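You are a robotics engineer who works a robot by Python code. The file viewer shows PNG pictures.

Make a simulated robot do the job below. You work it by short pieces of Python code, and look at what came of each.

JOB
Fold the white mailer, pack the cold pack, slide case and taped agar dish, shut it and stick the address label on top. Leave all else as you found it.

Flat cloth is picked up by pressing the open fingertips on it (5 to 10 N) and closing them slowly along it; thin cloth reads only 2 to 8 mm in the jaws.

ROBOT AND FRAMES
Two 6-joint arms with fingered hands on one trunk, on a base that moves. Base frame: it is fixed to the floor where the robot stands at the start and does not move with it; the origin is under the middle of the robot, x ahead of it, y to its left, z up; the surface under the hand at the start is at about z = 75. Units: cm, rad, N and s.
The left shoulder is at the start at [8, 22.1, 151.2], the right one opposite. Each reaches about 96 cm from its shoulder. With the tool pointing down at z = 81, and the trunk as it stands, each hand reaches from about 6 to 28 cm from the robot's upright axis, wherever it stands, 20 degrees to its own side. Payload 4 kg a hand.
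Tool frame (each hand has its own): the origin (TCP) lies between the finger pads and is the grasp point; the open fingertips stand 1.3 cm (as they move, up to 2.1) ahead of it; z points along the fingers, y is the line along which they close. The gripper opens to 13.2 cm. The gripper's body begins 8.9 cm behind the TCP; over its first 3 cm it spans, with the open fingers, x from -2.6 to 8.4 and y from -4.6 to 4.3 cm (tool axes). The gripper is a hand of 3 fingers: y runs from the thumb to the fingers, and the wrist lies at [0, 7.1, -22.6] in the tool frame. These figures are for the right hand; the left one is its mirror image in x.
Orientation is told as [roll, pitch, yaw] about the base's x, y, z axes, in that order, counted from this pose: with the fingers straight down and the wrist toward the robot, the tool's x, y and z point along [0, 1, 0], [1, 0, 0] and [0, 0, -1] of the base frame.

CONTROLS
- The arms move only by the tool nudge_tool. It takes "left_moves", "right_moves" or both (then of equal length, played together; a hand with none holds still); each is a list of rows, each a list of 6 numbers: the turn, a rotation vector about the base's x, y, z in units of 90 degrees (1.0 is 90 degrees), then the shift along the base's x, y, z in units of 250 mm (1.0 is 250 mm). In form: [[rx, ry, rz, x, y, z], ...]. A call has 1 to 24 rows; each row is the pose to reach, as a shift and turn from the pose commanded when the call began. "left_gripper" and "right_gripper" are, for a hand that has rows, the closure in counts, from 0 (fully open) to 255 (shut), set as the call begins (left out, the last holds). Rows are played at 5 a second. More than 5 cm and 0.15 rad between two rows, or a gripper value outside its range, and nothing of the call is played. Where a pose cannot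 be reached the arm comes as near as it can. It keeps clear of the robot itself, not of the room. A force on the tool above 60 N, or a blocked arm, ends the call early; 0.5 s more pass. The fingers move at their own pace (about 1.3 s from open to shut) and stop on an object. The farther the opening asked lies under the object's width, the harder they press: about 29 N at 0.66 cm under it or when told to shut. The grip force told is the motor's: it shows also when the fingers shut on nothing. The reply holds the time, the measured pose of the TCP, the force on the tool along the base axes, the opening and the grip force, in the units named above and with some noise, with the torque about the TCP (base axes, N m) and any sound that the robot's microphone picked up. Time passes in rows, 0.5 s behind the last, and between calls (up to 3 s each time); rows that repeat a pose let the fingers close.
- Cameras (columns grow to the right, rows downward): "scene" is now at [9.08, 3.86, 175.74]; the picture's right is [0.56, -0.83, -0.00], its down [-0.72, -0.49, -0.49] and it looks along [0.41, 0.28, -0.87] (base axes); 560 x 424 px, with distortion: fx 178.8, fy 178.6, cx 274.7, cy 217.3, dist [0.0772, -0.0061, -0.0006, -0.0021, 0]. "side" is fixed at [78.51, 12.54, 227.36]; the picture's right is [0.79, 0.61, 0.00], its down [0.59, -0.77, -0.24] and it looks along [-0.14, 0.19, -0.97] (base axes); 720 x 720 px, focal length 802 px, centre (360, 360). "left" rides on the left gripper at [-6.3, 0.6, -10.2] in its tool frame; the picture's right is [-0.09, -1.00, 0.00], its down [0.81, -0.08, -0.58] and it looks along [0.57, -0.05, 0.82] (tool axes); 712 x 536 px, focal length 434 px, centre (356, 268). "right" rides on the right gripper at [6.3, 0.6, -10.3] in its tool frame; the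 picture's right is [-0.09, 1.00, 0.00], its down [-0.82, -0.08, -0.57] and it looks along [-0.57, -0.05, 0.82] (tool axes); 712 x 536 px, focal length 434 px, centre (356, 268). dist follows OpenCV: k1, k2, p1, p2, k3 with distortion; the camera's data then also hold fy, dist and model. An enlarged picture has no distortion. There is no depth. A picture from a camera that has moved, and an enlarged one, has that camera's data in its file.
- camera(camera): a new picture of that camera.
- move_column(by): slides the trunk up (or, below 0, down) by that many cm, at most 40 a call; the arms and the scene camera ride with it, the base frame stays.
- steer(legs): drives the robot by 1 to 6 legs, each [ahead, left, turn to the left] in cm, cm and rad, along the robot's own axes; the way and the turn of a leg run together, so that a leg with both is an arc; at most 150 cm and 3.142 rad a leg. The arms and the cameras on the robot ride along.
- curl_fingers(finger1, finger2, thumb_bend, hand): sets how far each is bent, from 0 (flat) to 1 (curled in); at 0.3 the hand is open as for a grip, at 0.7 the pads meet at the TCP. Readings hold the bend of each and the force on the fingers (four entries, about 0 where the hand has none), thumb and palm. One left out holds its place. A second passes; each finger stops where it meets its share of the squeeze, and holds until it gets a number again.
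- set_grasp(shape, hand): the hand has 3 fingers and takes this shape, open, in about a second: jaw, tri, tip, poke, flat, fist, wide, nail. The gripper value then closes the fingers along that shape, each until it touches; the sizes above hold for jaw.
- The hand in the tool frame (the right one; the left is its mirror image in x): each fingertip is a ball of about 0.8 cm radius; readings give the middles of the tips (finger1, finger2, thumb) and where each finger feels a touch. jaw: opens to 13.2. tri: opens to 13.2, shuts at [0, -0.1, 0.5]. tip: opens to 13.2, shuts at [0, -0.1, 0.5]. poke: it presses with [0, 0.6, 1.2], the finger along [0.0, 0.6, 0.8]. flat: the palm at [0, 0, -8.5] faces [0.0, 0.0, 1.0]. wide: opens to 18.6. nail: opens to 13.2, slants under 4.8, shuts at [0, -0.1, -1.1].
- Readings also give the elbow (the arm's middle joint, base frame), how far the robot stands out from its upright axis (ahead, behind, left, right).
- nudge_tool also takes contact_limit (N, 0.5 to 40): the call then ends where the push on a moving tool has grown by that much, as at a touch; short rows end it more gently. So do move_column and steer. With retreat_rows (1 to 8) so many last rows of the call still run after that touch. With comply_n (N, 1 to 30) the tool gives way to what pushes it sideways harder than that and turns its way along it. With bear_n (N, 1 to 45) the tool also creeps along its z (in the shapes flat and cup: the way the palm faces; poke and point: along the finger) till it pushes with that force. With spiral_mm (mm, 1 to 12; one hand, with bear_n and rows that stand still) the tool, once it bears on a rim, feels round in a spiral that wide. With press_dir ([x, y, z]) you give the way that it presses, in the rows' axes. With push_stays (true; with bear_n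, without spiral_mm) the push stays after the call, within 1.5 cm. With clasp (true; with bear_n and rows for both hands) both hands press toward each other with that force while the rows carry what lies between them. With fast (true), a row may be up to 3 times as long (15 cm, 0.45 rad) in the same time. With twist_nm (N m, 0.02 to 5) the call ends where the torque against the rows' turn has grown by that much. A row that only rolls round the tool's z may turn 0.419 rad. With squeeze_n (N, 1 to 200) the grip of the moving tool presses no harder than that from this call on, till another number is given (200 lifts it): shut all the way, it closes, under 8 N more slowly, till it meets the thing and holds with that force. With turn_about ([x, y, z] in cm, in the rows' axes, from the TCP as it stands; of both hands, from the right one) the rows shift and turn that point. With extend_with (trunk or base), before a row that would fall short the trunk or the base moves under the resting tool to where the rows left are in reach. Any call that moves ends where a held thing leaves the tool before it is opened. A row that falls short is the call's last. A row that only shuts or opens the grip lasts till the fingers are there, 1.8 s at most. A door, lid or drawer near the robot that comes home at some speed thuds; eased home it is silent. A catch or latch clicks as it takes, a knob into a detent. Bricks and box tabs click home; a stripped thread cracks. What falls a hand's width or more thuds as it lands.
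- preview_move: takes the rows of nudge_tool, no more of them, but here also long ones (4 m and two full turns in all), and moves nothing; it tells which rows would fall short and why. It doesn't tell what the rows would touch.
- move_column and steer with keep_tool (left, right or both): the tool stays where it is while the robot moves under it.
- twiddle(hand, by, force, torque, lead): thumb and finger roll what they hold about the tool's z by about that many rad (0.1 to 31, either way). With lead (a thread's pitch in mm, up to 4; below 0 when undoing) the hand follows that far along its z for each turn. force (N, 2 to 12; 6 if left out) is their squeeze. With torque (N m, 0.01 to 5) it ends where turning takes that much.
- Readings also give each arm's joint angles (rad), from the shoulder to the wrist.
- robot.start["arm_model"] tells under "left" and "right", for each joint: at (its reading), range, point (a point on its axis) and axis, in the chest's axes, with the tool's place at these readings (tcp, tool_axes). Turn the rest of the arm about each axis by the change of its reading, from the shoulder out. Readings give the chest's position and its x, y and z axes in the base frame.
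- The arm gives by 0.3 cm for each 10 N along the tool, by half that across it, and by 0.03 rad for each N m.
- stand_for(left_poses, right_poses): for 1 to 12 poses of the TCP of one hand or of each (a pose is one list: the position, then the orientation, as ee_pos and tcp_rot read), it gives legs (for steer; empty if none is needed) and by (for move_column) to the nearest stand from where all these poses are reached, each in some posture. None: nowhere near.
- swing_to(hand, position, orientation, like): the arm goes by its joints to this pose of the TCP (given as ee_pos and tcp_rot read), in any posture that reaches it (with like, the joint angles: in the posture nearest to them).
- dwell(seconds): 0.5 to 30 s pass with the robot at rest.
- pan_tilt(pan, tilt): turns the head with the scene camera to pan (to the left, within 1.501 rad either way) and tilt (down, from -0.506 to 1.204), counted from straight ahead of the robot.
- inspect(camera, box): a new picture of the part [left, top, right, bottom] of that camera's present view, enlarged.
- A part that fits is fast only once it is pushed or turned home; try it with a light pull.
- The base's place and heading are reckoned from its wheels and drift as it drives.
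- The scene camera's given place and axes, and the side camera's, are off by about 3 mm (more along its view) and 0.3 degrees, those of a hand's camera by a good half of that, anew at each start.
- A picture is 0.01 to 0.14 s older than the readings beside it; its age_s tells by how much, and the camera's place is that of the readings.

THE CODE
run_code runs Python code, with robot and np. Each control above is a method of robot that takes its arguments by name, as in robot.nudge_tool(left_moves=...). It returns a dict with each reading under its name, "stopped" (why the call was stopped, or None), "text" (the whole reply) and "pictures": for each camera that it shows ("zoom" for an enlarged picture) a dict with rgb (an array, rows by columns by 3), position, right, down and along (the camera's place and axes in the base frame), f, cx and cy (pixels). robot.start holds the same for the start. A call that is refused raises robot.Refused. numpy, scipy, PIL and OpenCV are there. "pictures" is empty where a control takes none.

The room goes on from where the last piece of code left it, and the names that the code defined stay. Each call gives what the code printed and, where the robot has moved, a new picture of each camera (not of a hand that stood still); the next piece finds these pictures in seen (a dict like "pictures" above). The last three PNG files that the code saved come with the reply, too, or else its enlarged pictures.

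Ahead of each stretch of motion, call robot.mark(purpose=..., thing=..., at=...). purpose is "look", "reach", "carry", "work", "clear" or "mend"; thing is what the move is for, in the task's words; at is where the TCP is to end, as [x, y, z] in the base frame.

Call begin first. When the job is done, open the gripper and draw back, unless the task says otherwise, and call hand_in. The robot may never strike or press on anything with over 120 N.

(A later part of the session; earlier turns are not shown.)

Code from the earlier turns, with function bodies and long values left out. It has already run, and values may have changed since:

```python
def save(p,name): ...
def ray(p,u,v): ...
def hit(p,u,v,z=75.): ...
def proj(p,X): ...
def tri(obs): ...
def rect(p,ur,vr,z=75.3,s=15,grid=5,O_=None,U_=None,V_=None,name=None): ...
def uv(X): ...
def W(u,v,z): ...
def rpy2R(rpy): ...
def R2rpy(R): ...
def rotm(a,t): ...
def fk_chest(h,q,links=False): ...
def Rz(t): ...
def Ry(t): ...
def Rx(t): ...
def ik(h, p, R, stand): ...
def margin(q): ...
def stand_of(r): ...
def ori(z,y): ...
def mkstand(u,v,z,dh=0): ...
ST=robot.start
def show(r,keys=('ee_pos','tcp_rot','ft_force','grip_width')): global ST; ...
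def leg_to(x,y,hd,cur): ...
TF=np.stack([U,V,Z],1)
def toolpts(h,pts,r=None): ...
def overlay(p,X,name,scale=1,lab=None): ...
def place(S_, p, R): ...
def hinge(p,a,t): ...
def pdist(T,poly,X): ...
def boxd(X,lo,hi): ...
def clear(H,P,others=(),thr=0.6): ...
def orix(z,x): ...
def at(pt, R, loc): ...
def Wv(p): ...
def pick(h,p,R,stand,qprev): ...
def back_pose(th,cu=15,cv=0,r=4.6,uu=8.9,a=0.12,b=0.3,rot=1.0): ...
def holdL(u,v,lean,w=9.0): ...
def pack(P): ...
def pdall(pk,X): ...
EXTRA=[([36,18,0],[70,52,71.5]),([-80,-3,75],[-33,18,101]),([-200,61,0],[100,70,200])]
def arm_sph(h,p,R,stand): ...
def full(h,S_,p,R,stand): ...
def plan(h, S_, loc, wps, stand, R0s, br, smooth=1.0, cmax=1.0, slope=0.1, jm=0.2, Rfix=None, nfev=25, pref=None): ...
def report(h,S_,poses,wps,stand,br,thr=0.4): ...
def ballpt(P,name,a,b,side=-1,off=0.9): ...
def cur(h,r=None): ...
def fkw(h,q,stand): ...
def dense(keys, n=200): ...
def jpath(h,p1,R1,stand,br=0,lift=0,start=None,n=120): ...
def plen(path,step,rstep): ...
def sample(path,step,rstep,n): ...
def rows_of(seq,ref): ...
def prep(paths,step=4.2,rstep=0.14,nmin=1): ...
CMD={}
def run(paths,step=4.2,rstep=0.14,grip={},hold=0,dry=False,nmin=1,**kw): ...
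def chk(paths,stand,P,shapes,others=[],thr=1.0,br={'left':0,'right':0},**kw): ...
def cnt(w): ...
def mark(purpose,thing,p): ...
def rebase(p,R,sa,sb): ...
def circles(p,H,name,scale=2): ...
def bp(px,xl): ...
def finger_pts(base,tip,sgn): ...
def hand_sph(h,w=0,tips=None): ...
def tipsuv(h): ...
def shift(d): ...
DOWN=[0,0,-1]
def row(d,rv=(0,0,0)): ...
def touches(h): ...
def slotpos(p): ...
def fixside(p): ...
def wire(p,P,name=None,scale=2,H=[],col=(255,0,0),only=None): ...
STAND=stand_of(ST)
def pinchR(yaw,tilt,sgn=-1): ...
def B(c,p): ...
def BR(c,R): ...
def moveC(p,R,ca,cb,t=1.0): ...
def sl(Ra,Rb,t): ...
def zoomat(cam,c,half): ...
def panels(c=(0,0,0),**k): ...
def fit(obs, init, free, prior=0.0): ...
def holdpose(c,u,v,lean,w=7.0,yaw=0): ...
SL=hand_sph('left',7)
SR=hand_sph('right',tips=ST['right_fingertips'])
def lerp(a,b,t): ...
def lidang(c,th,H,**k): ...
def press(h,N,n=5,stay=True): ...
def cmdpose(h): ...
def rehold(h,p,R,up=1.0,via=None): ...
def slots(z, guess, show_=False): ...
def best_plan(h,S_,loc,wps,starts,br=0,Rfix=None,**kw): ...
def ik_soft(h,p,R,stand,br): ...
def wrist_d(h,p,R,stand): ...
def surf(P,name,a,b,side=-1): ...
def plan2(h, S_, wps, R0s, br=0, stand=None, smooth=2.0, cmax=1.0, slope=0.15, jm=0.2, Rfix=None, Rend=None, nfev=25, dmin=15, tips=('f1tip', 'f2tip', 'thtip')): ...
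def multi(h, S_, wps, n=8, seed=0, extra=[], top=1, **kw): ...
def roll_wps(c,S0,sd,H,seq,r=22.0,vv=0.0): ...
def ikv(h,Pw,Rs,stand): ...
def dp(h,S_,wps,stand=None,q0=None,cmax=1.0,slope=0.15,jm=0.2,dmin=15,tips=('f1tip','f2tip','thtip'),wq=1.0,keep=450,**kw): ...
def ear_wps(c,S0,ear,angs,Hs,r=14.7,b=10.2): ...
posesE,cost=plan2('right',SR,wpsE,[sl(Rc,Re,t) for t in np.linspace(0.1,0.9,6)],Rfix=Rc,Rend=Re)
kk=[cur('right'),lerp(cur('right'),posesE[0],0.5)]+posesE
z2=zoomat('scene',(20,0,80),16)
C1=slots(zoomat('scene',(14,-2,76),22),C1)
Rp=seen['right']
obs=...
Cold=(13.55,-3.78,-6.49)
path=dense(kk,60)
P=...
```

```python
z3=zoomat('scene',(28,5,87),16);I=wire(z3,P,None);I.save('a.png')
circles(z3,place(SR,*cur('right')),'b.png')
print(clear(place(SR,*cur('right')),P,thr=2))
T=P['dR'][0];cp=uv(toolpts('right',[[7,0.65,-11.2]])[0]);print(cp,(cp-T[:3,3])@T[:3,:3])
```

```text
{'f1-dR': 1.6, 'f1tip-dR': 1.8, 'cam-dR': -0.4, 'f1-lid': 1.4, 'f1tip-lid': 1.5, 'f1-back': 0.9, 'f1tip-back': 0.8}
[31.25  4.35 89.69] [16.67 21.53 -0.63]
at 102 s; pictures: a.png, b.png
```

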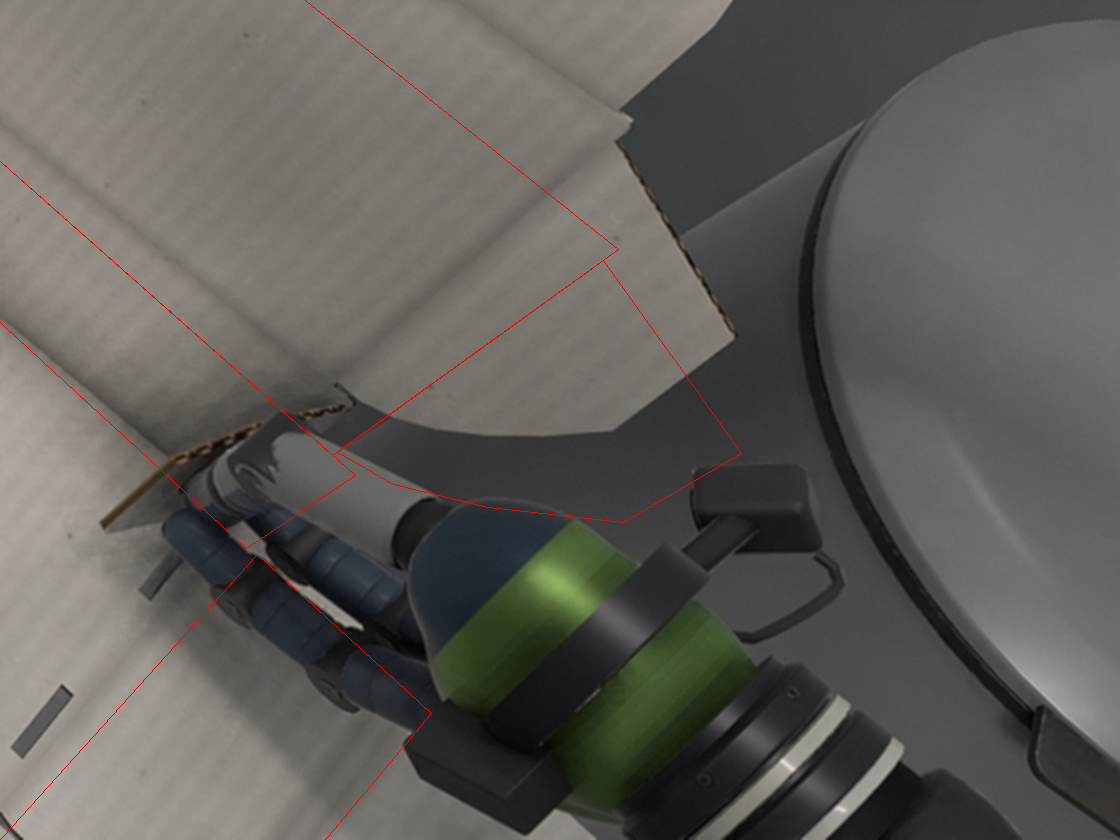

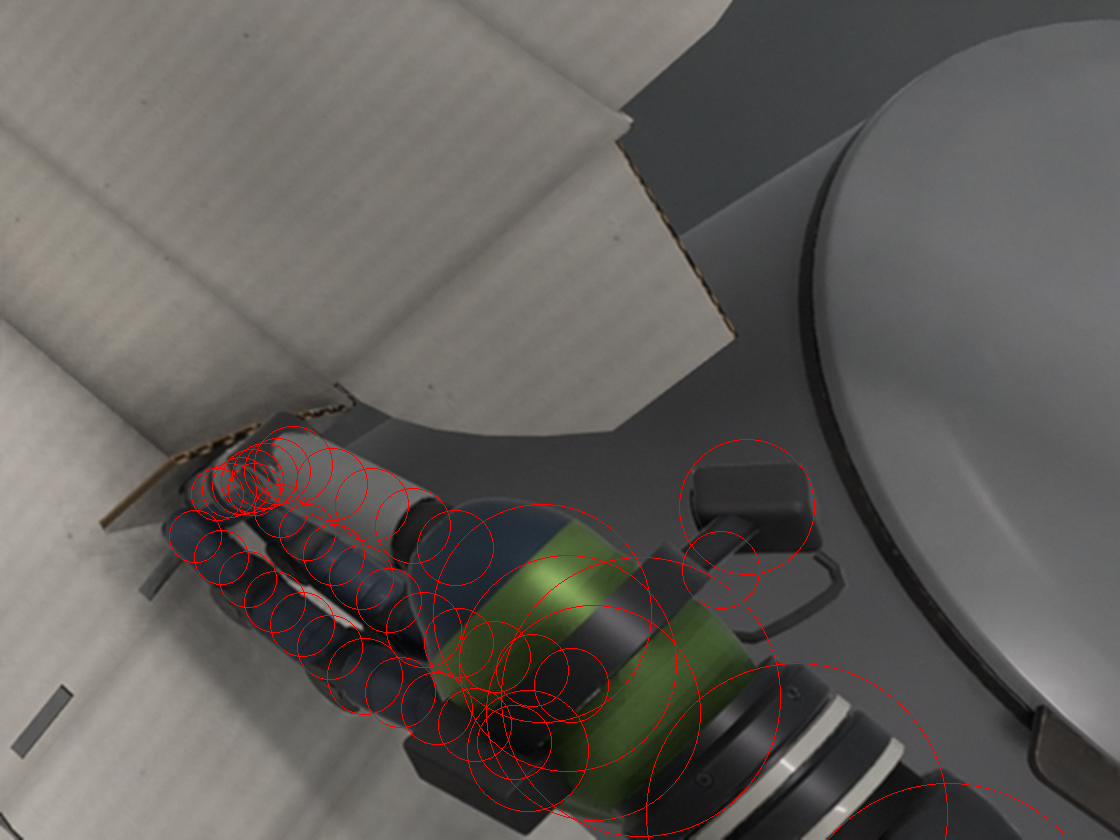

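```python
H=full('left',hand_sph('left',tips=ST['left_fingertips']),*cur('left'),STAND)
Sx=dict(back=73,lid=-4)
wpsE=ear_wps(C1,Sx,'eBR',(120,140),[H])
Rc=CMD['right'][1]
ps,cost=plan2('right',SR,wpsE,Rc,Rfix=Rc,cmax=1.5);print(cost);report('right',SR,ps,wpsE,STAND,0)
mark('work','white mailer',ps[-1][0])
r=run({'right':dense([CMD['right'],ps[1]])},step=0.6,contact_limit=7);touches('right')
z2=zoomat('scene',(20,0,80),16);wire(z2,panels(C1,back=66,lid=-4,eBR=138),'a.png')
```

```text
0.00039227177709981687
[22.72 -0.07 80.53] z [-0.61  0.19 -0.77] y [ 0.78 -0.05 -0.63] q [ 0.32 -0.24  2.08  1.39 -1.61  1.71] D43 {'f1tip-eBR': 0.3, 'thtip-eBR': 0.2}
[21.47  0.61 80.48] z [-0.61  0.19 -0.77] y [ 0.77 -0.05 -0.63] q [ 0.28 -0.22  2.06  1.38 -1.57  1.72] D43 {'f1tip-eBR': 0.1}
t 103.2 stopped: None | base [53.54, -45.0, 1.01] chest [53.57, -45.17, 125.18]
  left uvz [11.09 -7.38 76.89] z [ 0.06  0.89 -0.46] y [-0.99  0.12  0.1 ] F [-11.59   3.35  32.1 ] w 7.07 g 0.0 ff [0.0, 16.9, 0.1, 0.1, 14.0, 0.1]
  right uvz [21.64  0.65 80.56] z [-0.61  0.2  -0.77] y [ 0.78 -0.05 -0.63] F [ 1.18 -0.3  -0.2 ] w 0.0 g 9.1 ff [0.1, 0.1, 0.0, 0.0, 0.0, 0.0]
  >> right joints allow a turn about the tool's z of: [1.222, -0.698]
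at 103 s; pictures: scene, right, side, a.png
```

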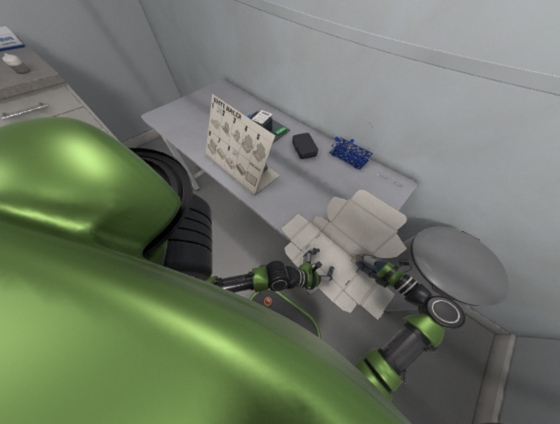

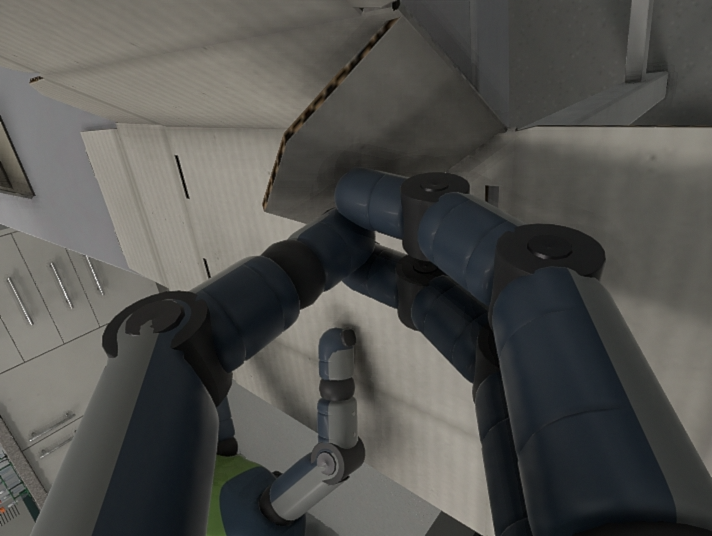

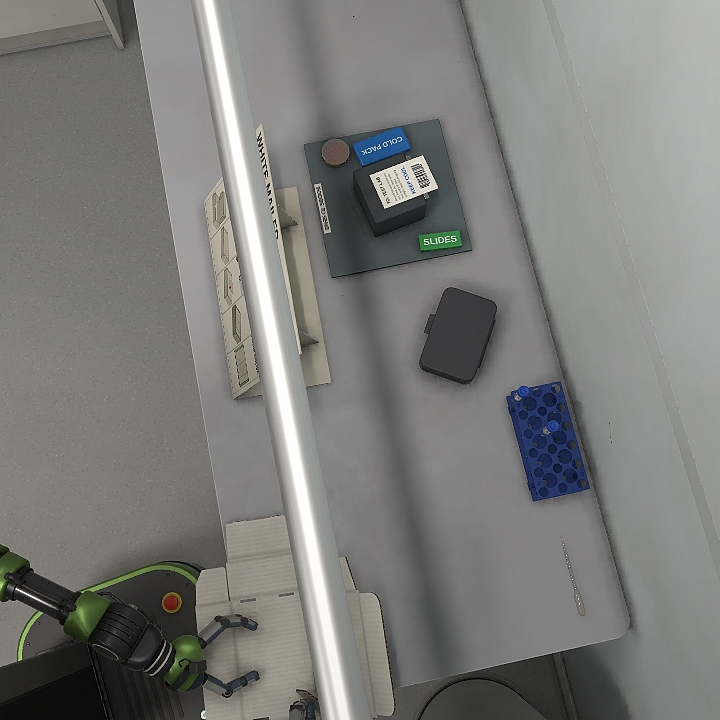

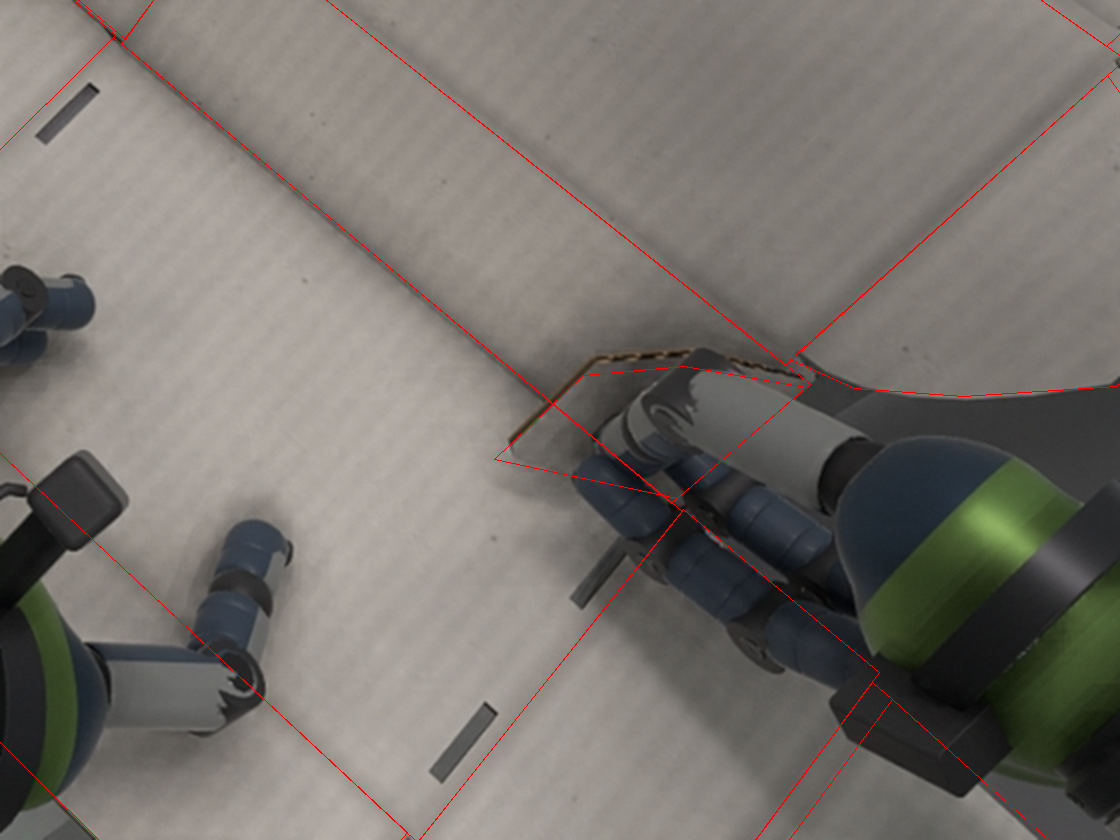

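```python
ST2=mkstand(12,-58,STAND[3],-0.02)
p0,R0_=CMD['right'];Rw=ori((-0.6,0.5,-0.55),(0.75,0.25,-0.55))
kR=[(p0,R0_),(np.array([23.6,-0.9,80.5]),R0_),(np.array([26,-3.0,80.6]),sl(R0_,Rw,0.4)),(np.array([27.5,-6,80.8]),Rw)]
chk({'right':dense(kR)},STAND,panels(C1,back=75,lid=-3),{'right':SR},[H],thr=1.5,step=1)
mark('clear','white mailer',kR[-1][0])
r=run({'right':dense(kR)},step=1.8)
z2=zoomat('scene',(20,0,80),18);wire(z2,panels(C1,back=71,lid=-4,eBR=75),'a.png')
pL2,RL2=holdpose(C1,-3.8,2.0,14)
paths=rehold('left',pL2+[0,0,1.0],RL2,up=1.3)
HR=full('right',SR,*cur('right'),STAND)
chk(paths,STAND,panels(C1,back=71,lid=-4,eBR=75),{'left':SL},[HR],thr=1.0,step=1)
print(rebase(*cur('right'),STAND,ST2)[0],leg_to(ST2[0],ST2[1],ST2[2],ST['robot x, y, heading']))
```

```text
n 11 margin {'right': 0.14} maxdq {'right': 0.12} {'r:f1tip-back': (1.5, 0), 'r:cam-dR': (0.4, 0)}
t 105.3 stopped: None | base [53.55, -45.0, 1.01] chest [53.57, -45.2, 125.18]
  left uvz [11.07 -7.35 76.89] z [ 0.05  0.89 -0.46] y [-0.99  0.11  0.11] F [-10.39   2.27  30.8 ] w 7.08 g 0.1 ff [0.1, 18.4, 0.1, 0.0, 12.1, 0.0]
  right uvz [26.85 -4.29 80.76] z [-0.62  0.42 -0.66] y [ 0.77  0.16 -0.62] F [0.36 0.04 0.5 ] w 0.0 g 8.9 ff [0.1, 0.0, 0.0, 0.0, 0.1, 0.1]
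  >> right hand out of reach, approached as far as the arm can: row 6 (row 6: the arm would meet the robot's body; short by 1.2 cm and 0.105 rad)
  >> right joints allow a turn about the tool's z of: [0.0, -0.349]
n 11 margin {'left': 0.3} maxdq {'left': 0.18} {'l:f2-base': (0.1, 0), 'l:f2tip-base': (-0.4, 0), 'l:th-base': (0.1, 0), 'l:thtip-base': (-0.2, 0), 'l:f2-front': (0.9, 0), 'l:th-front': (0.8, 0), 'l:f2-table': (0.3, 0), 'l:f2tip-table': (-0.1, 0), 'l:th-table': (0.4, 0), 'l:thtip-table': (0.0, 0)}
[ 29.25 -20.56  80.76] [-13.33251595992287, 4.708879045606775, -0.16955267876679558]
at 105 s; pictures: scene, right, side, a.png
```

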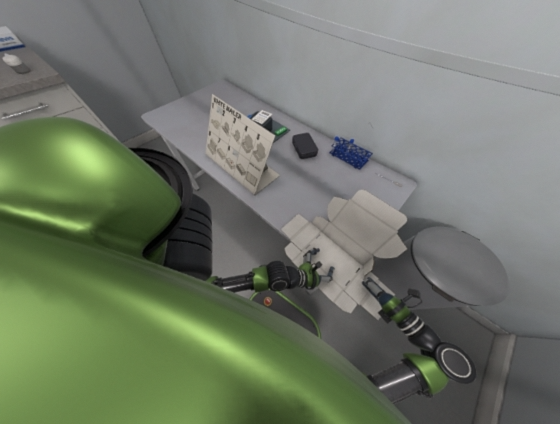

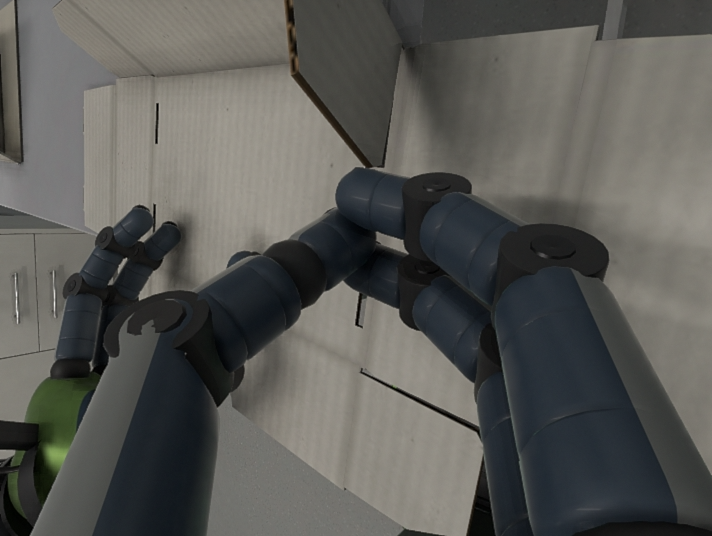

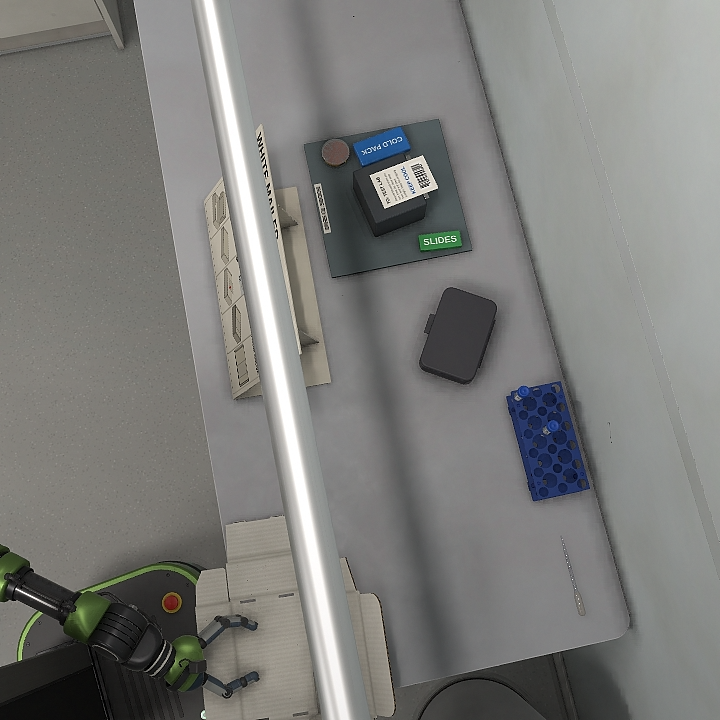

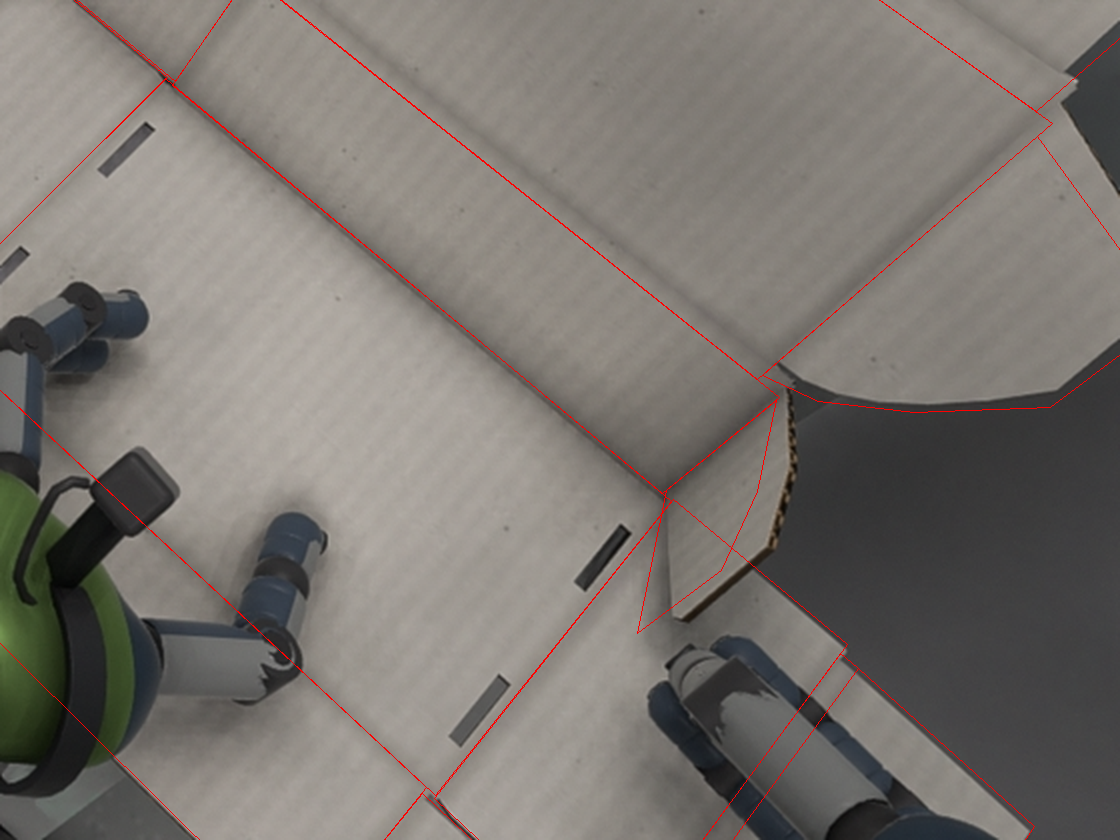

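```python
def chest_of(X,stand): return (np.array(X)-np.array([stand[0],stand[1],stand[3]]))@Rz(stand[2])
print(chest_of(ST['right_elbow'],STAND),ST['right_joint angles'],chest_of(ST['left_elbow'],STAND))
mark('reach','white mailer',pL2)
r=run(paths,step=2.5)
mark('reach','white mailer',rebase(*cur('right'),STAND,ST2)[0])
r=robot.steer(legs=[leg_to(ST2[0],ST2[1],ST2[2],ST['robot x, y, heading'])],keep_tool='left');show(r)
STAND=stand_of(ST);CMD.clear()
z1=zoomat('scene',(10,0,76),34);rect(z1,(-16,40),(-22,30),s=16,grid=2,name='b.png')
```

```text
[ -1.96 -15.39 -35.73] [0.588, -0.419, 0.0, 2.152, 1.496, -1.798, 1.269] [ -4.91  34.74 -33.  ]
t 107.6 stopped: None | base [53.54, -45.0, 1.01] chest [53.9, -45.13, 125.1]
  left uvz [ 8.97 -0.53 77.84] z [-0.    0.21 -0.98] y [-1.    0.05  0.01] F [ 0.26 -0.3   0.5 ] w 7.1 g 0.1 ff [0.0, 0.1, 0.1, 0.0, 0.0, 0.0]
  right uvz [26.98 -4.37 80.57] z [-0.62  0.42 -0.66] y [ 0.77  0.16 -0.62] F [-0.22 -0.05  0.4 ] w 0.0 g 9.0 ff [0.1, 0.1, 0.0, 0.0, 0.0, 0.0]
  >> left joints allow a turn about the tool's z of: [0.524, -1.047]
t 111.1 stopped: None | base [41.89, -52.8, 0.839] chest [42.0, -53.05, 125.11]
  left uvz [ 8.99 -0.81 77.73] z [-0.01  0.21 -0.98] y [-1.    0.06  0.02] F [ 0.53 -0.47 -0.8 ] w 7.1 g 0.1 ff [0.0, 0.1, 0.0, 0.1, 0.1, 0.1]
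  right uvz [ 29.67 -20.52  80.42] z [-0.54  0.52 -0.66] y [ 0.79  0.03 -0.62] F [-0.03  0.5   0.4 ] w 0.0 g 8.6 ff [0.0, 0.1, 0.0, 0.0, 0.1, 0.0]
at 111 s; pictures: scene, right, left, side, b.png
```

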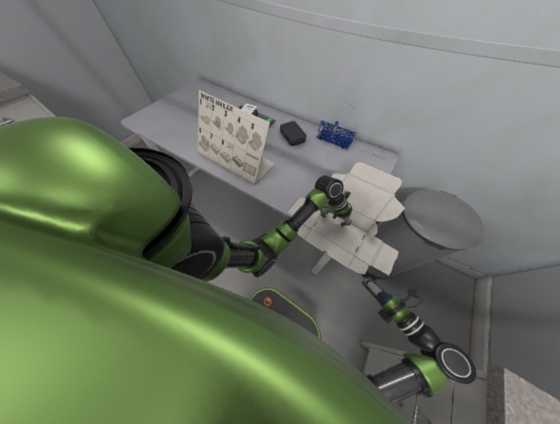

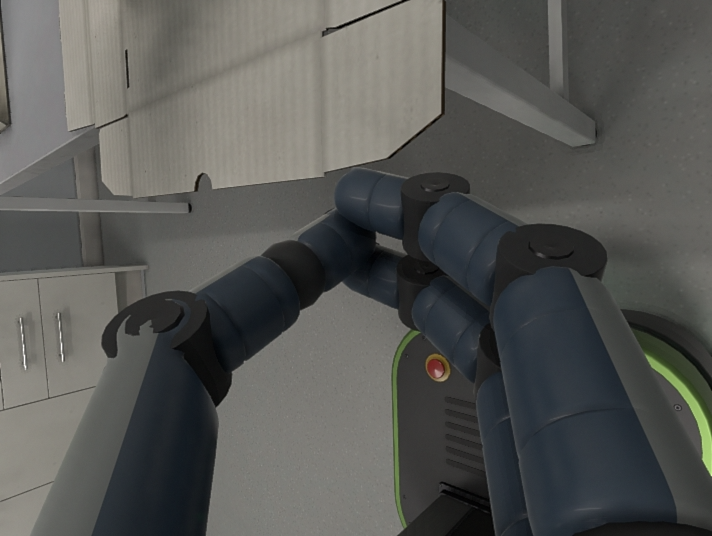

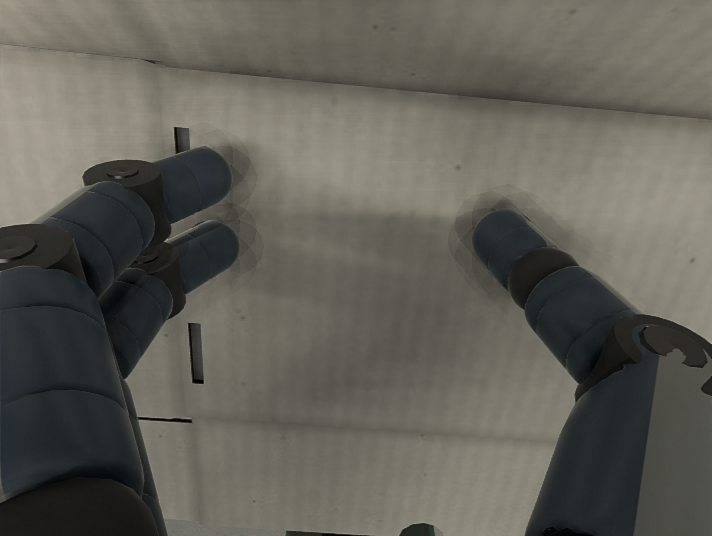

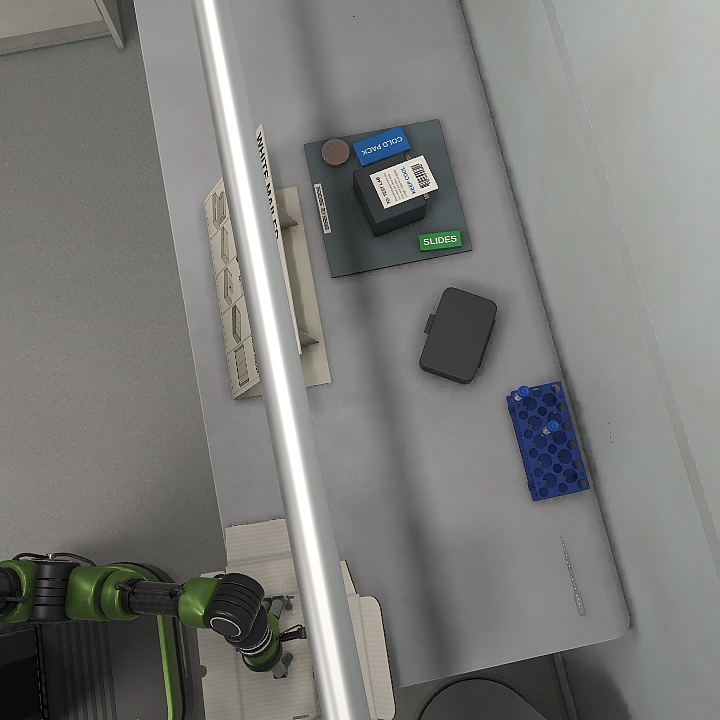

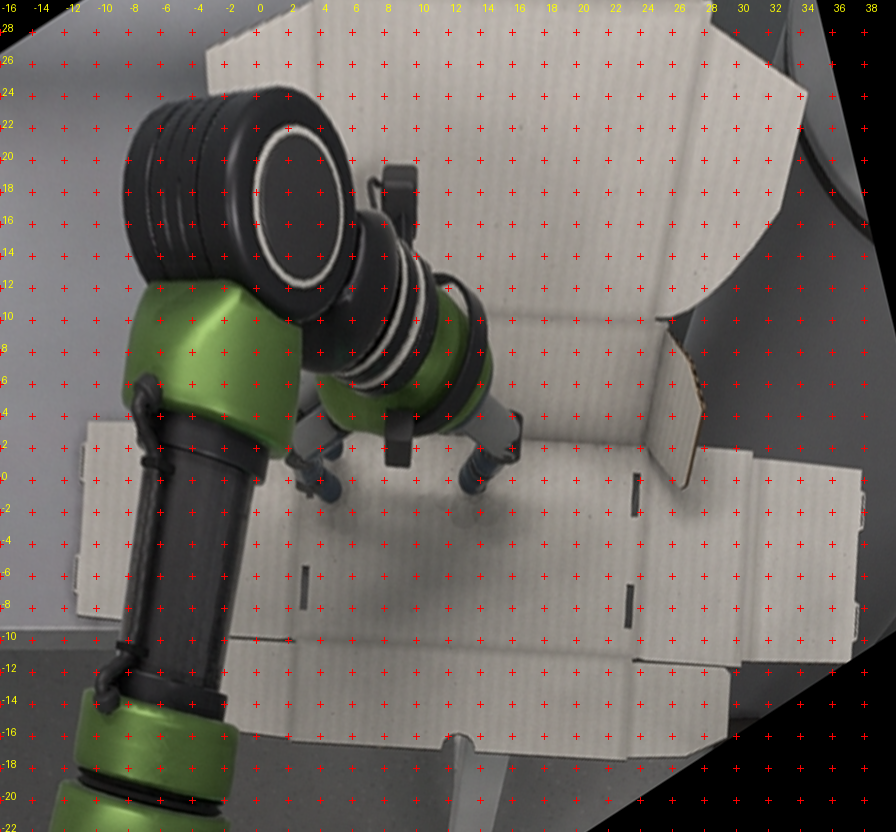

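```python
Lp,Rp=seen['left'],seen['right']
cs=slots(zoomat('scene',(14,-2,76),22),(13.2,-3.8,-3.4))
obsL=[(Lp,1,'base',-10.15,4.85,181,128),(Lp,1,'base',-10.15,-2.15,194,323),(Lp,1,'base',-10.15,-4.9,198,383),(Lp,1,'base',-10.5,-6.85,192,420),(Lp,1,'base',-10.5,6.8,160,64)]
obsR=[(Rp,1,'front',10.5,-13.1,325,176),(Rp,1,'base',10.5,-6.85,323,33),(Rp,1,'eFR',16.7,-11.4,443,114),(Rp,1,'eFR',14.3,-12.7,390,158),(Rp,1,'front',-10.5,-13.1,131,196),(Rp,1,'base',-10.15,-4.9,128,88)]
i0=dict(cu=13.2,cv=-3.8,cr=-3.4)
kL,_=fit(obsL,i0,['cu','cv']);kR_,_=fit(obsR,i0,['cu','cv','cr','lift'])
```

```text
blank [13.38 -3.77 -3.35] n 3 res 0.02 [0.36 0.93 0.94 0.94]
{'cu': 13.33, 'cv': -3.49, 'cr': -3.4} res [0.05 0.1  0.14 0.19 0.28]
{'cu': 13.73, 'cv': -3.78, 'cr': -3.12, 'lift': -0.13} res [0.06 0.07 0.03 0.02 0.1  0.11]
at 111 s; pictures: 177_zoom.png
```

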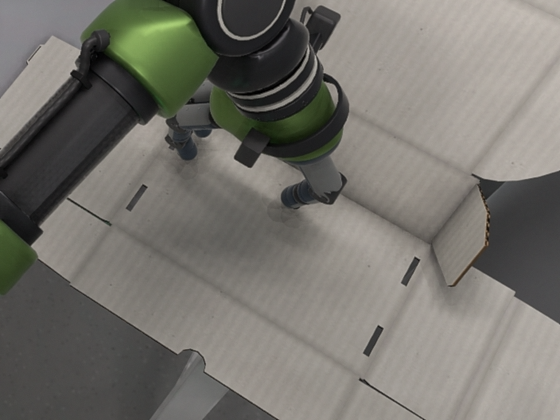

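```python
O=W(0.62,-0.37,0)
C1=(12.8,-3.4,-3.3)
EX0=list(EXTRA)
def setstand():
    global STAND,EXTRA
    STAND=stand_of(ST);s=uv([STAND[0],STAND[1],0]);EXTRA=EX0+[([s[0]-8.5,s[1]-25,0],[s[0]+8.5,s[1]-3.5,200]),([57,-150,0],[130,-25,95])]
setstand()
pL2,RL2=holdpose(C1,-3.8,2.0,14);d=pL2+[0,0,0.2]-cur('left')[0]
mark('work','white mailer',pL2)
r=robot.nudge_tool(left_moves=[row(d*0.7),row(d)]+[row(d)]*3,bear_n=28,press_dir=DOWN,push_stays=True);show(r);touches('left')
H2=full('left',hand_sph('left',tips=ST['left_fingertips']),*cur('left'),STAND)
S1=dict(back=68,lid=-4,eBR=66)
ths=(-16,0,25,50,75,100,120,139)
wpsF=[(surf(panels(C1,front=th),'front',4.5,-11.4),panels(C1,front=max(th,0),**S1),[H2]) for th in ths]
Rf=ori((-0.45,0.88,0.15),(0.88,0.45,-0.1))
psF,cost=plan2('right',SR,wpsF,[sl(Rf,ori((-0.45,0.85,-0.25),(0.88,0.45,-0.1)),t) for t in np.linspace(0,1,8)],slope=0.2);print(cost);report('right',SR,psF,wpsF,STAND,0)
wpsE=ear_wps(C1,dict(S1,front=72),'eFR',(-14,15,45,75,105,138),[H2])
psE=dp('right',SR,wpsE,q0=ik_soft('right',Wv(psF[-1][0]),psF[-1][1],STAND,0)[0],slope=0.2,cmax=1.5);report('right',SR,psE,wpsE,STAND,0)
```

```text
t 112.8 stopped: None | base [41.9, -52.79, 0.839] chest [41.73, -53.19, 125.17]
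  left uvz [ 9.1  -0.29 76.83] z [-0.01  0.22 -0.98] y [-1.    0.06  0.02] F [-4.93 -1.47 27.9 ] w 6.94 g 0.0 ff [0.1, 17.0, 0.1, 0.0, 10.9, 0.0]
  right uvz [ 29.02 -20.17  80.59] z [-0.54  0.52 -0.66] y [ 0.79  0.03 -0.62] F [-0.11 -0.49  0.1 ] w 0.0 g 9.2 ff [0.1, 0.0, 0.0, 0.0, 0.0, 0.0]
  >> left joints allow a turn about the tool's z of: [0.698, -1.047]
   touch left [1.61 4.77 1.31] rel [0.44 0.17 0.88] 1.0 at [ 4.23 -1.31 75.31]
   touch left [ 0.49 -4.7   1.28] rel [ 0.54 -0.37  0.92] 1.13 at [13.75 -0.76 75.37]
0.002907463467909815
[ 16.71 -14.79  72.18] z [-0.37  0.93  0.  ] y [ 0.88  0.36 -0.31] q [-0.17 -0.4   1.49  2.1  -1.11 -0.44] D58 {}
[ 16.67 -15.49  73.3 ] z [-0.37  0.93  0.  ] y [ 0.88  0.36 -0.31] q [-0.18 -0.43  1.55  2.1  -1.09 -0.42] D57 {'f1-front': 0.2, 'f1tip-front': 0.0}
[ 16.65 -15.88  75.48] z [-0.37  0.93  0.01] y [ 0.88  0.35 -0.31] q [-0.19 -0.47  1.64  2.09 -1.06 -0.38] D55 {'f1-front': 0.4, 'f1tip-front': 0.0}
[ 16.68 -15.23  77.68] z [-0.36  0.93  0.02] y [ 0.89  0.35 -0.31] q [-0.2  -0.48  1.71  2.07 -1.02 -0.33] D53 {'f1tip-front': 0.1}
[ 16.77 -13.55  79.39] z [-0.35  0.94  0.03] y [ 0.89  0.34 -0.31] q [-0.19 -0.46  1.75  2.04 -1.   -0.28] D52 {'f1tip-front': 0.2}
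[ 16.9  -11.37  80.14] z [-0.34  0.94  0.03] y [ 0.89  0.34 -0.31] q [-0.17 -0.41  1.74  2.02 -0.99 -0.24] D52 {'f2tip-front': 0.3}
[16.97 -9.97 80.21] z [-0.34  0.94  0.03] y [ 0.89  0.33 -0.31] q [-0.16 -0.38  1.72  2.01 -0.99 -0.23] D53 {'f2tip-front': 0.2}
[17.06 -8.53 79.82] z [-0.34  0.94  0.03] y [ 0.89  0.33 -0.31] q [-0.15 -0.34  1.68  2.01 -1.   -0.22] D54 {'f2-front': 0.3, 'f2tip-front': 0.1}
dp 0.92 refined 0.04
[ 26.35 -15.06  77.9 ] z [-0.34  0.92 -0.21] y [ 0.62  0.06 -0.78] q [ 0.26 -0.53  1.8   2.08 -1.24  0.4 ] D51 {}
[ 27.34 -12.18  78.85] z [-0.39  0.9  -0.21] y [ 0.63  0.09 -0.77] q [ 0.31 -0.44  1.78  2.01 -1.28  0.52] D51 {'f1tip-eFR': 0.2}
[ 26.99 -10.02  79.26] z [-0.43  0.87 -0.23] y [ 0.63  0.11 -0.77] q [ 0.3  -0.38  1.76  1.97 -1.3   0.59] D51 {'thtip-eFR': 0.3}
[25.55 -8.58 79.81] z [-0.48  0.84 -0.25] y [ 0.63  0.13 -0.76] q [ 0.25 -0.33  1.76  1.93 -1.28  0.65] D52 {'f2tip-eFR': 0.0, 'th-eFR': 0.3, 'thtip-eFR': 0.2}
[23.78 -8.12 80.32] z [-0.52  0.81 -0.27] y [ 0.64  0.16 -0.75] q [ 0.21 -0.31  1.78  1.9  -1.28  0.7 ] D51 {'f2tip-eFR': 0.0, 'th-eFR': 0.4}
[21.42 -8.57 80.48] z [-0.56  0.78 -0.29] y [ 0.64  0.18 -0.75] q [ 0.15 -0.31  1.79  1.88 -1.26  0.72] D51 {'f2-eFR': 0.2, 'f2tip-eFR': 0.0, 'th-eFR': 0.4}
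at 113 s; pictures: scene, left, side
```

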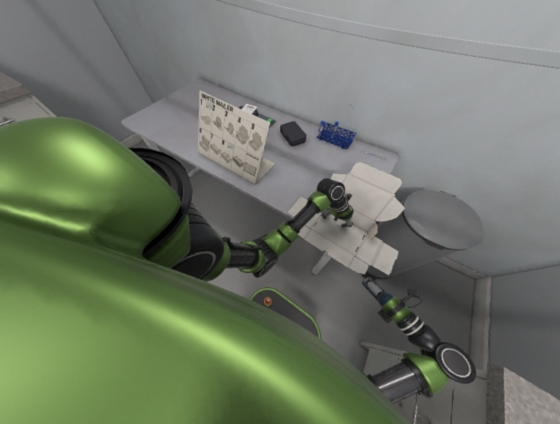

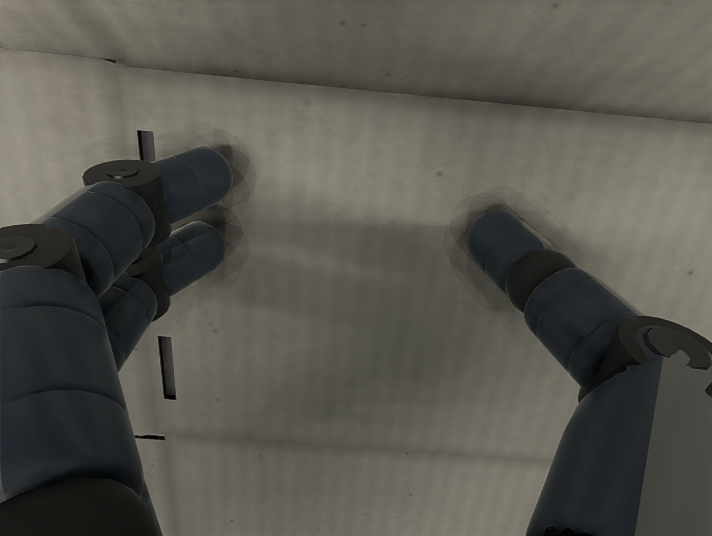

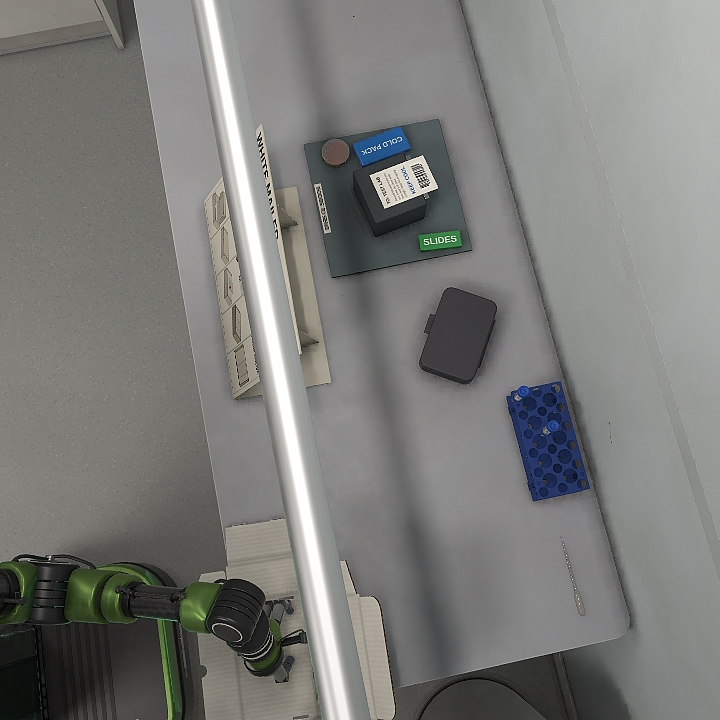

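```python
def ok(paths,**kw):
    seq,n=prep(paths,**kw);st=max(1,int(np.ceil(n/24)));idx=list(range(n-1,-1,-st))[::-1]
    t=robot.preview_move(**{h+'_moves':rows_of([seq[h][i] for i in idx],paths[h][0]) for h in seq})['text']
    good='every row is in reach' in t
    if not good: print(t)
    return good
c0=cur('right')
k1=[c0,(np.array([21.5,-20.3,74.5]),sl(c0[1],psF[0][1],0.7)),(psF[0][0]+[0.4,-1.8,0],psF[0][1]),psF[0]]
chk({'right':dense(k1)},STAND,panels(C1,**S1),{'right':SR},[H2],thr=1.0,step=1)
if ok({'right':dense(k1+psF[1:])},step=2):
    mark('reach','white mailer',psF[0][0])
    r=run({'right':dense(k1)},step=3)
    mark('work','white mailer',psF[-1][0])
    r=run({'right':dense([CMD['right']]+psF[1:])},step=1.1,hold=2);touches('right');print(TF.T@np.array(r.get('right_mean force')))
    z2=zoomat('scene',(16,-6,78),18);wire(z2,panels(C1,front=139,**S1),'a.png')
```

```text
n 20 margin {'right': 0.24} maxdq {'right': 0.12} {'r:f1tip-front': (1.0, 14)}
right hand would fall short: row 1, 2, 3, 4, 5, 6, 7, 8, 9, 10, 11, 12, 13, 14, 15, 16, 17 (row 1: the arm would meet the robot's body; short by 1.0 cm and 0.07 rad; another posture of the arm reaches the last pose; with extend_with the robot looks for a place from which the rows are in reach)
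right fingertips at the last pose, as now bent (base frame): [[78.8, -19.2, 80.9], [78.0, -18.8, 78.7], [77.8, -19.0, 80.0]]
at 113 s; pictures: scene, side
```

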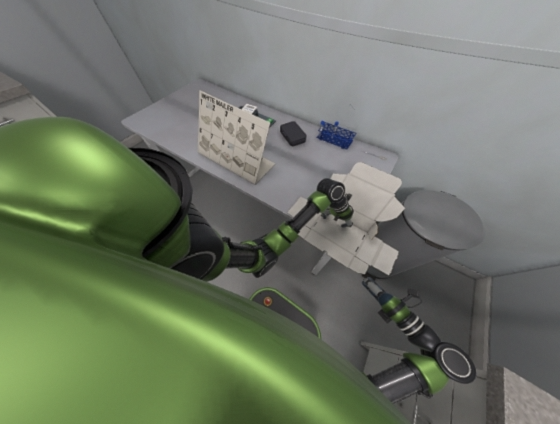

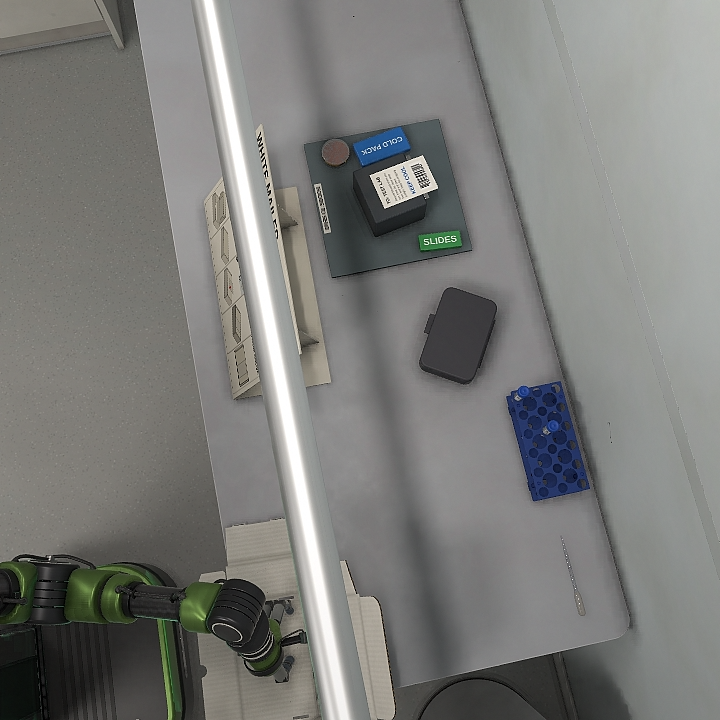

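```python
pre=(psF[0][0]+[0.9,-2.8,0.1],psF[0][1])
jp=jpath('right',*pre,STAND,n=40)
k1=jp[::6][:-1]+[pre,psF[0]]
for k in k1: print(k[0],chest_of(ik_soft('right',Wv(k[0]),k[1],STAND,0)[2],STAND))
chk({'right':dense(k1)},STAND,panels(C1,**S1),{'right':SR},[H2],thr=1.5,step=1)
print(ok({'right':dense(k1)},step=3),ok({'right':dense(k1+psF[1:])},step=2))
```

```text
[ 29.02 -20.17  80.59] [ -2.24 -15.96 -35.85]
[ 25.96 -17.91  80.48] [ -3.13 -16.93 -35.75]
[ 23.34 -16.37  80.22] [ -3.91 -18.01 -35.66]
[ 21.25 -15.52  79.53] [ -4.57 -19.22 -35.56]
[ 19.69 -15.31  78.24] [ -5.1  -20.52 -35.46]
[ 18.59 -15.74  76.3 ] [ -5.48 -21.9  -35.37]
[ 17.61 -17.59  72.28] [ -5.74 -24.07 -35.22]
[ 16.71 -14.79  72.18] [ -3.31 -24.07 -36.04]
n 23 margin {'right': 0.24} maxdq {'right': 0.12} {'r:f2-eFR': (-0.5, 12), 'r:f2-front': (-0.9, 13), 'r:f2tip-front': (-0.6, 13), 'r:f1-front': (-0.9, 15), 'r:f1-eFR': (-0.5, 15), 'r:th-front': (-0.6, 15), 'r:thtip-front': (-0.8, 15), 'r:f1tip-front': (-0.9, 16)}
right hand would fall short: row 1, 2, 3, 4, 5, 6, 7, 8, 9, 10 (row 1: the arm would meet the robot's body; short by 1.1 cm and 0.052 rad; another posture of the arm reaches the last pose; with extend_with the robot looks for a place from which the rows are in reach)
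right fingertips at the last pose, as now bent (base frame): [[74.5, -23.7, 73.3], [73.6, -23.4, 71.0], [73.5, -23.5, 72.3]]
right hand would fall short: row 1, 2, 3, 4, 5, 6, 7, 8, 9, 10, 11, 12, 13, 14, 15, 16, 17, 18, 19 (row 1: the arm would meet the robot's body; short by 0.8 cm and 0.052 rad; another posture of the arm reaches the last pose; with extend_with the robot looks for a place from which the rows are in reach)
right fingertips at the last pose, as now bent (base frame): [[78.8, -19.2, 80.9], [78.0, -18.8, 78.7], [77.8, -19.0, 80.0]]
False False
at 113 s; pictures: scene, side
```

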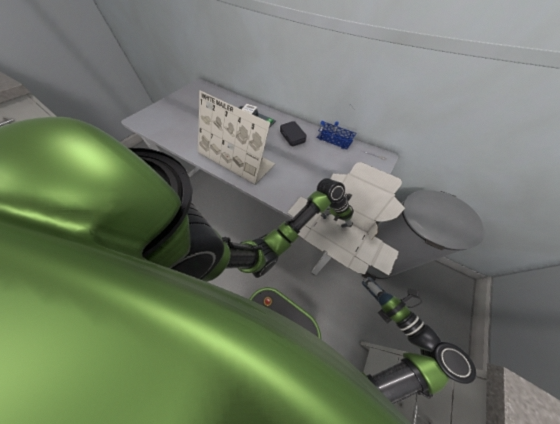

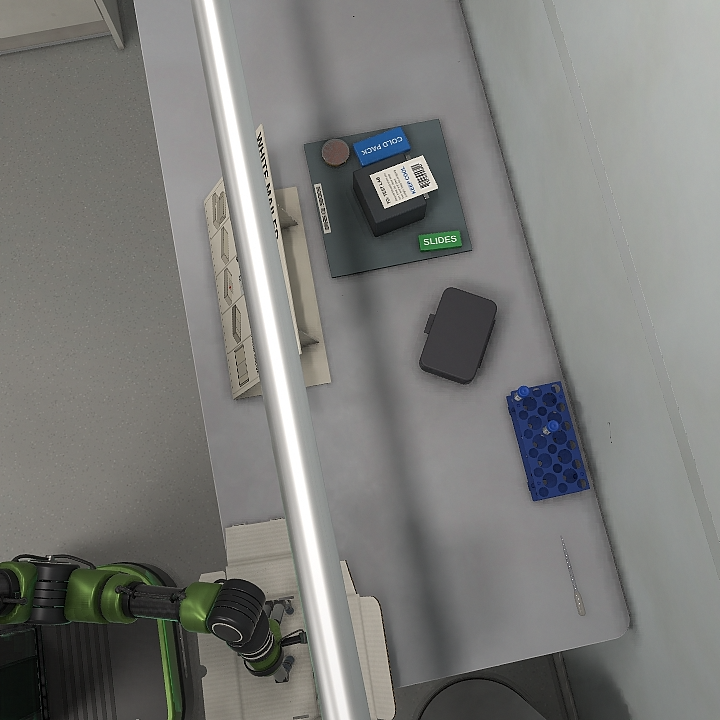

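```python
def pv(h,poses):
    t=robot.preview_move(**{h+'_moves':rows_of(poses,cur(h))})['text'].split('\n')[0];return 'ok' if 'every row' in t else t[22:150]
q0=ik_soft('right',Wv(c0[0]),c0[1],STAND,0)[0];print(q0,ST['right_joint angles'])
a=fkw('right',q0,STAND)
def qpose(q):
    p,R=fkw('right',q,STAND);return p+c0[0]-a[0],c0[1]@a[1].T@R
for nm,dq in (('none',[0]*7),('q1-',[-.15,0,0,0,0,0,0]),('q2+',[0,.1,0,0,0,0,0]),('q4-',[0,0,0,-.2,0,0,0]),('q6+',[0,0,0,0,0,.2,0]),('q5+',[0,0,0,0,.2,0,0]),('q7-',[0,0,0,0,0,0,-.3])):
    print(nm,pv('right',[qpose(q0+np.array(dq))]))
e=qpose(q0+np.array([-0.1,0.25,0,-0.3,0,0.2,0]))
for q1 in (0.5,0.3,0.1,-0.1,-0.3):
    print(q1,[(q2,pv('right',[e,qpose(np.array([q1,-0.1,0,1.6,1.8,-1.3,0.5])),qpose(np.array([q1,q2,0,1.6,1.8,-1.3,0.5]))])[:40]) for q2 in (-0.25,-0.35,-0.45,-0.6)])
```

```text
[ 0.57 -0.42  0.    2.15  1.5  -1.78  1.27] [0.586, -0.419, 0.0, 2.15, 1.496, -1.798, 1.269]
none ok
q1- short: row 1 (row 1: the arm would meet the robot's body; short by 3.9 cm and 0.122 rad; the last pose is in reach with the trun
q2+ ok
q4- short: row 1 (row 1: the arm would meet the robot's body; short by 6.4 cm and 0.192 rad; another posture of the arm reaches the 
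q6+ ok
q5+ ok
q7- short: row 1 (row 1: the arm would meet the robot's body; short by 1.5 cm and 0.175 rad; another posture of the arm reaches the 
0.5 [(-0.25, 'ok'), (-0.35, 'ok'), (-0.45, 'short: row 3 (row 3: the arm would meet '), (-0.6, 'short: row 3 (row 3: the arm would meet ')]
0.3 [(-0.25, 'ok'), (-0.35, 'ok'), (-0.45, 'short: row 3 (row 3: the arm would meet '), (-0.6, 'short: row 3 (row 3: the arm would meet ')]
0.1 [(-0.25, 'ok'), (-0.35, 'ok'), (-0.45, 'ok'), (-0.6, 'ok')]
-0.1 [(-0.25, 'ok'), (-0.35, 'ok'), (-0.45, 'ok'), (-0.6, 'ok')]
-0.3 [(-0.25, 'ok'), (-0.35, 'ok'), (-0.45, 'ok'), (-0.6, 'ok')]
at 113 s; pictures: scene, side
```

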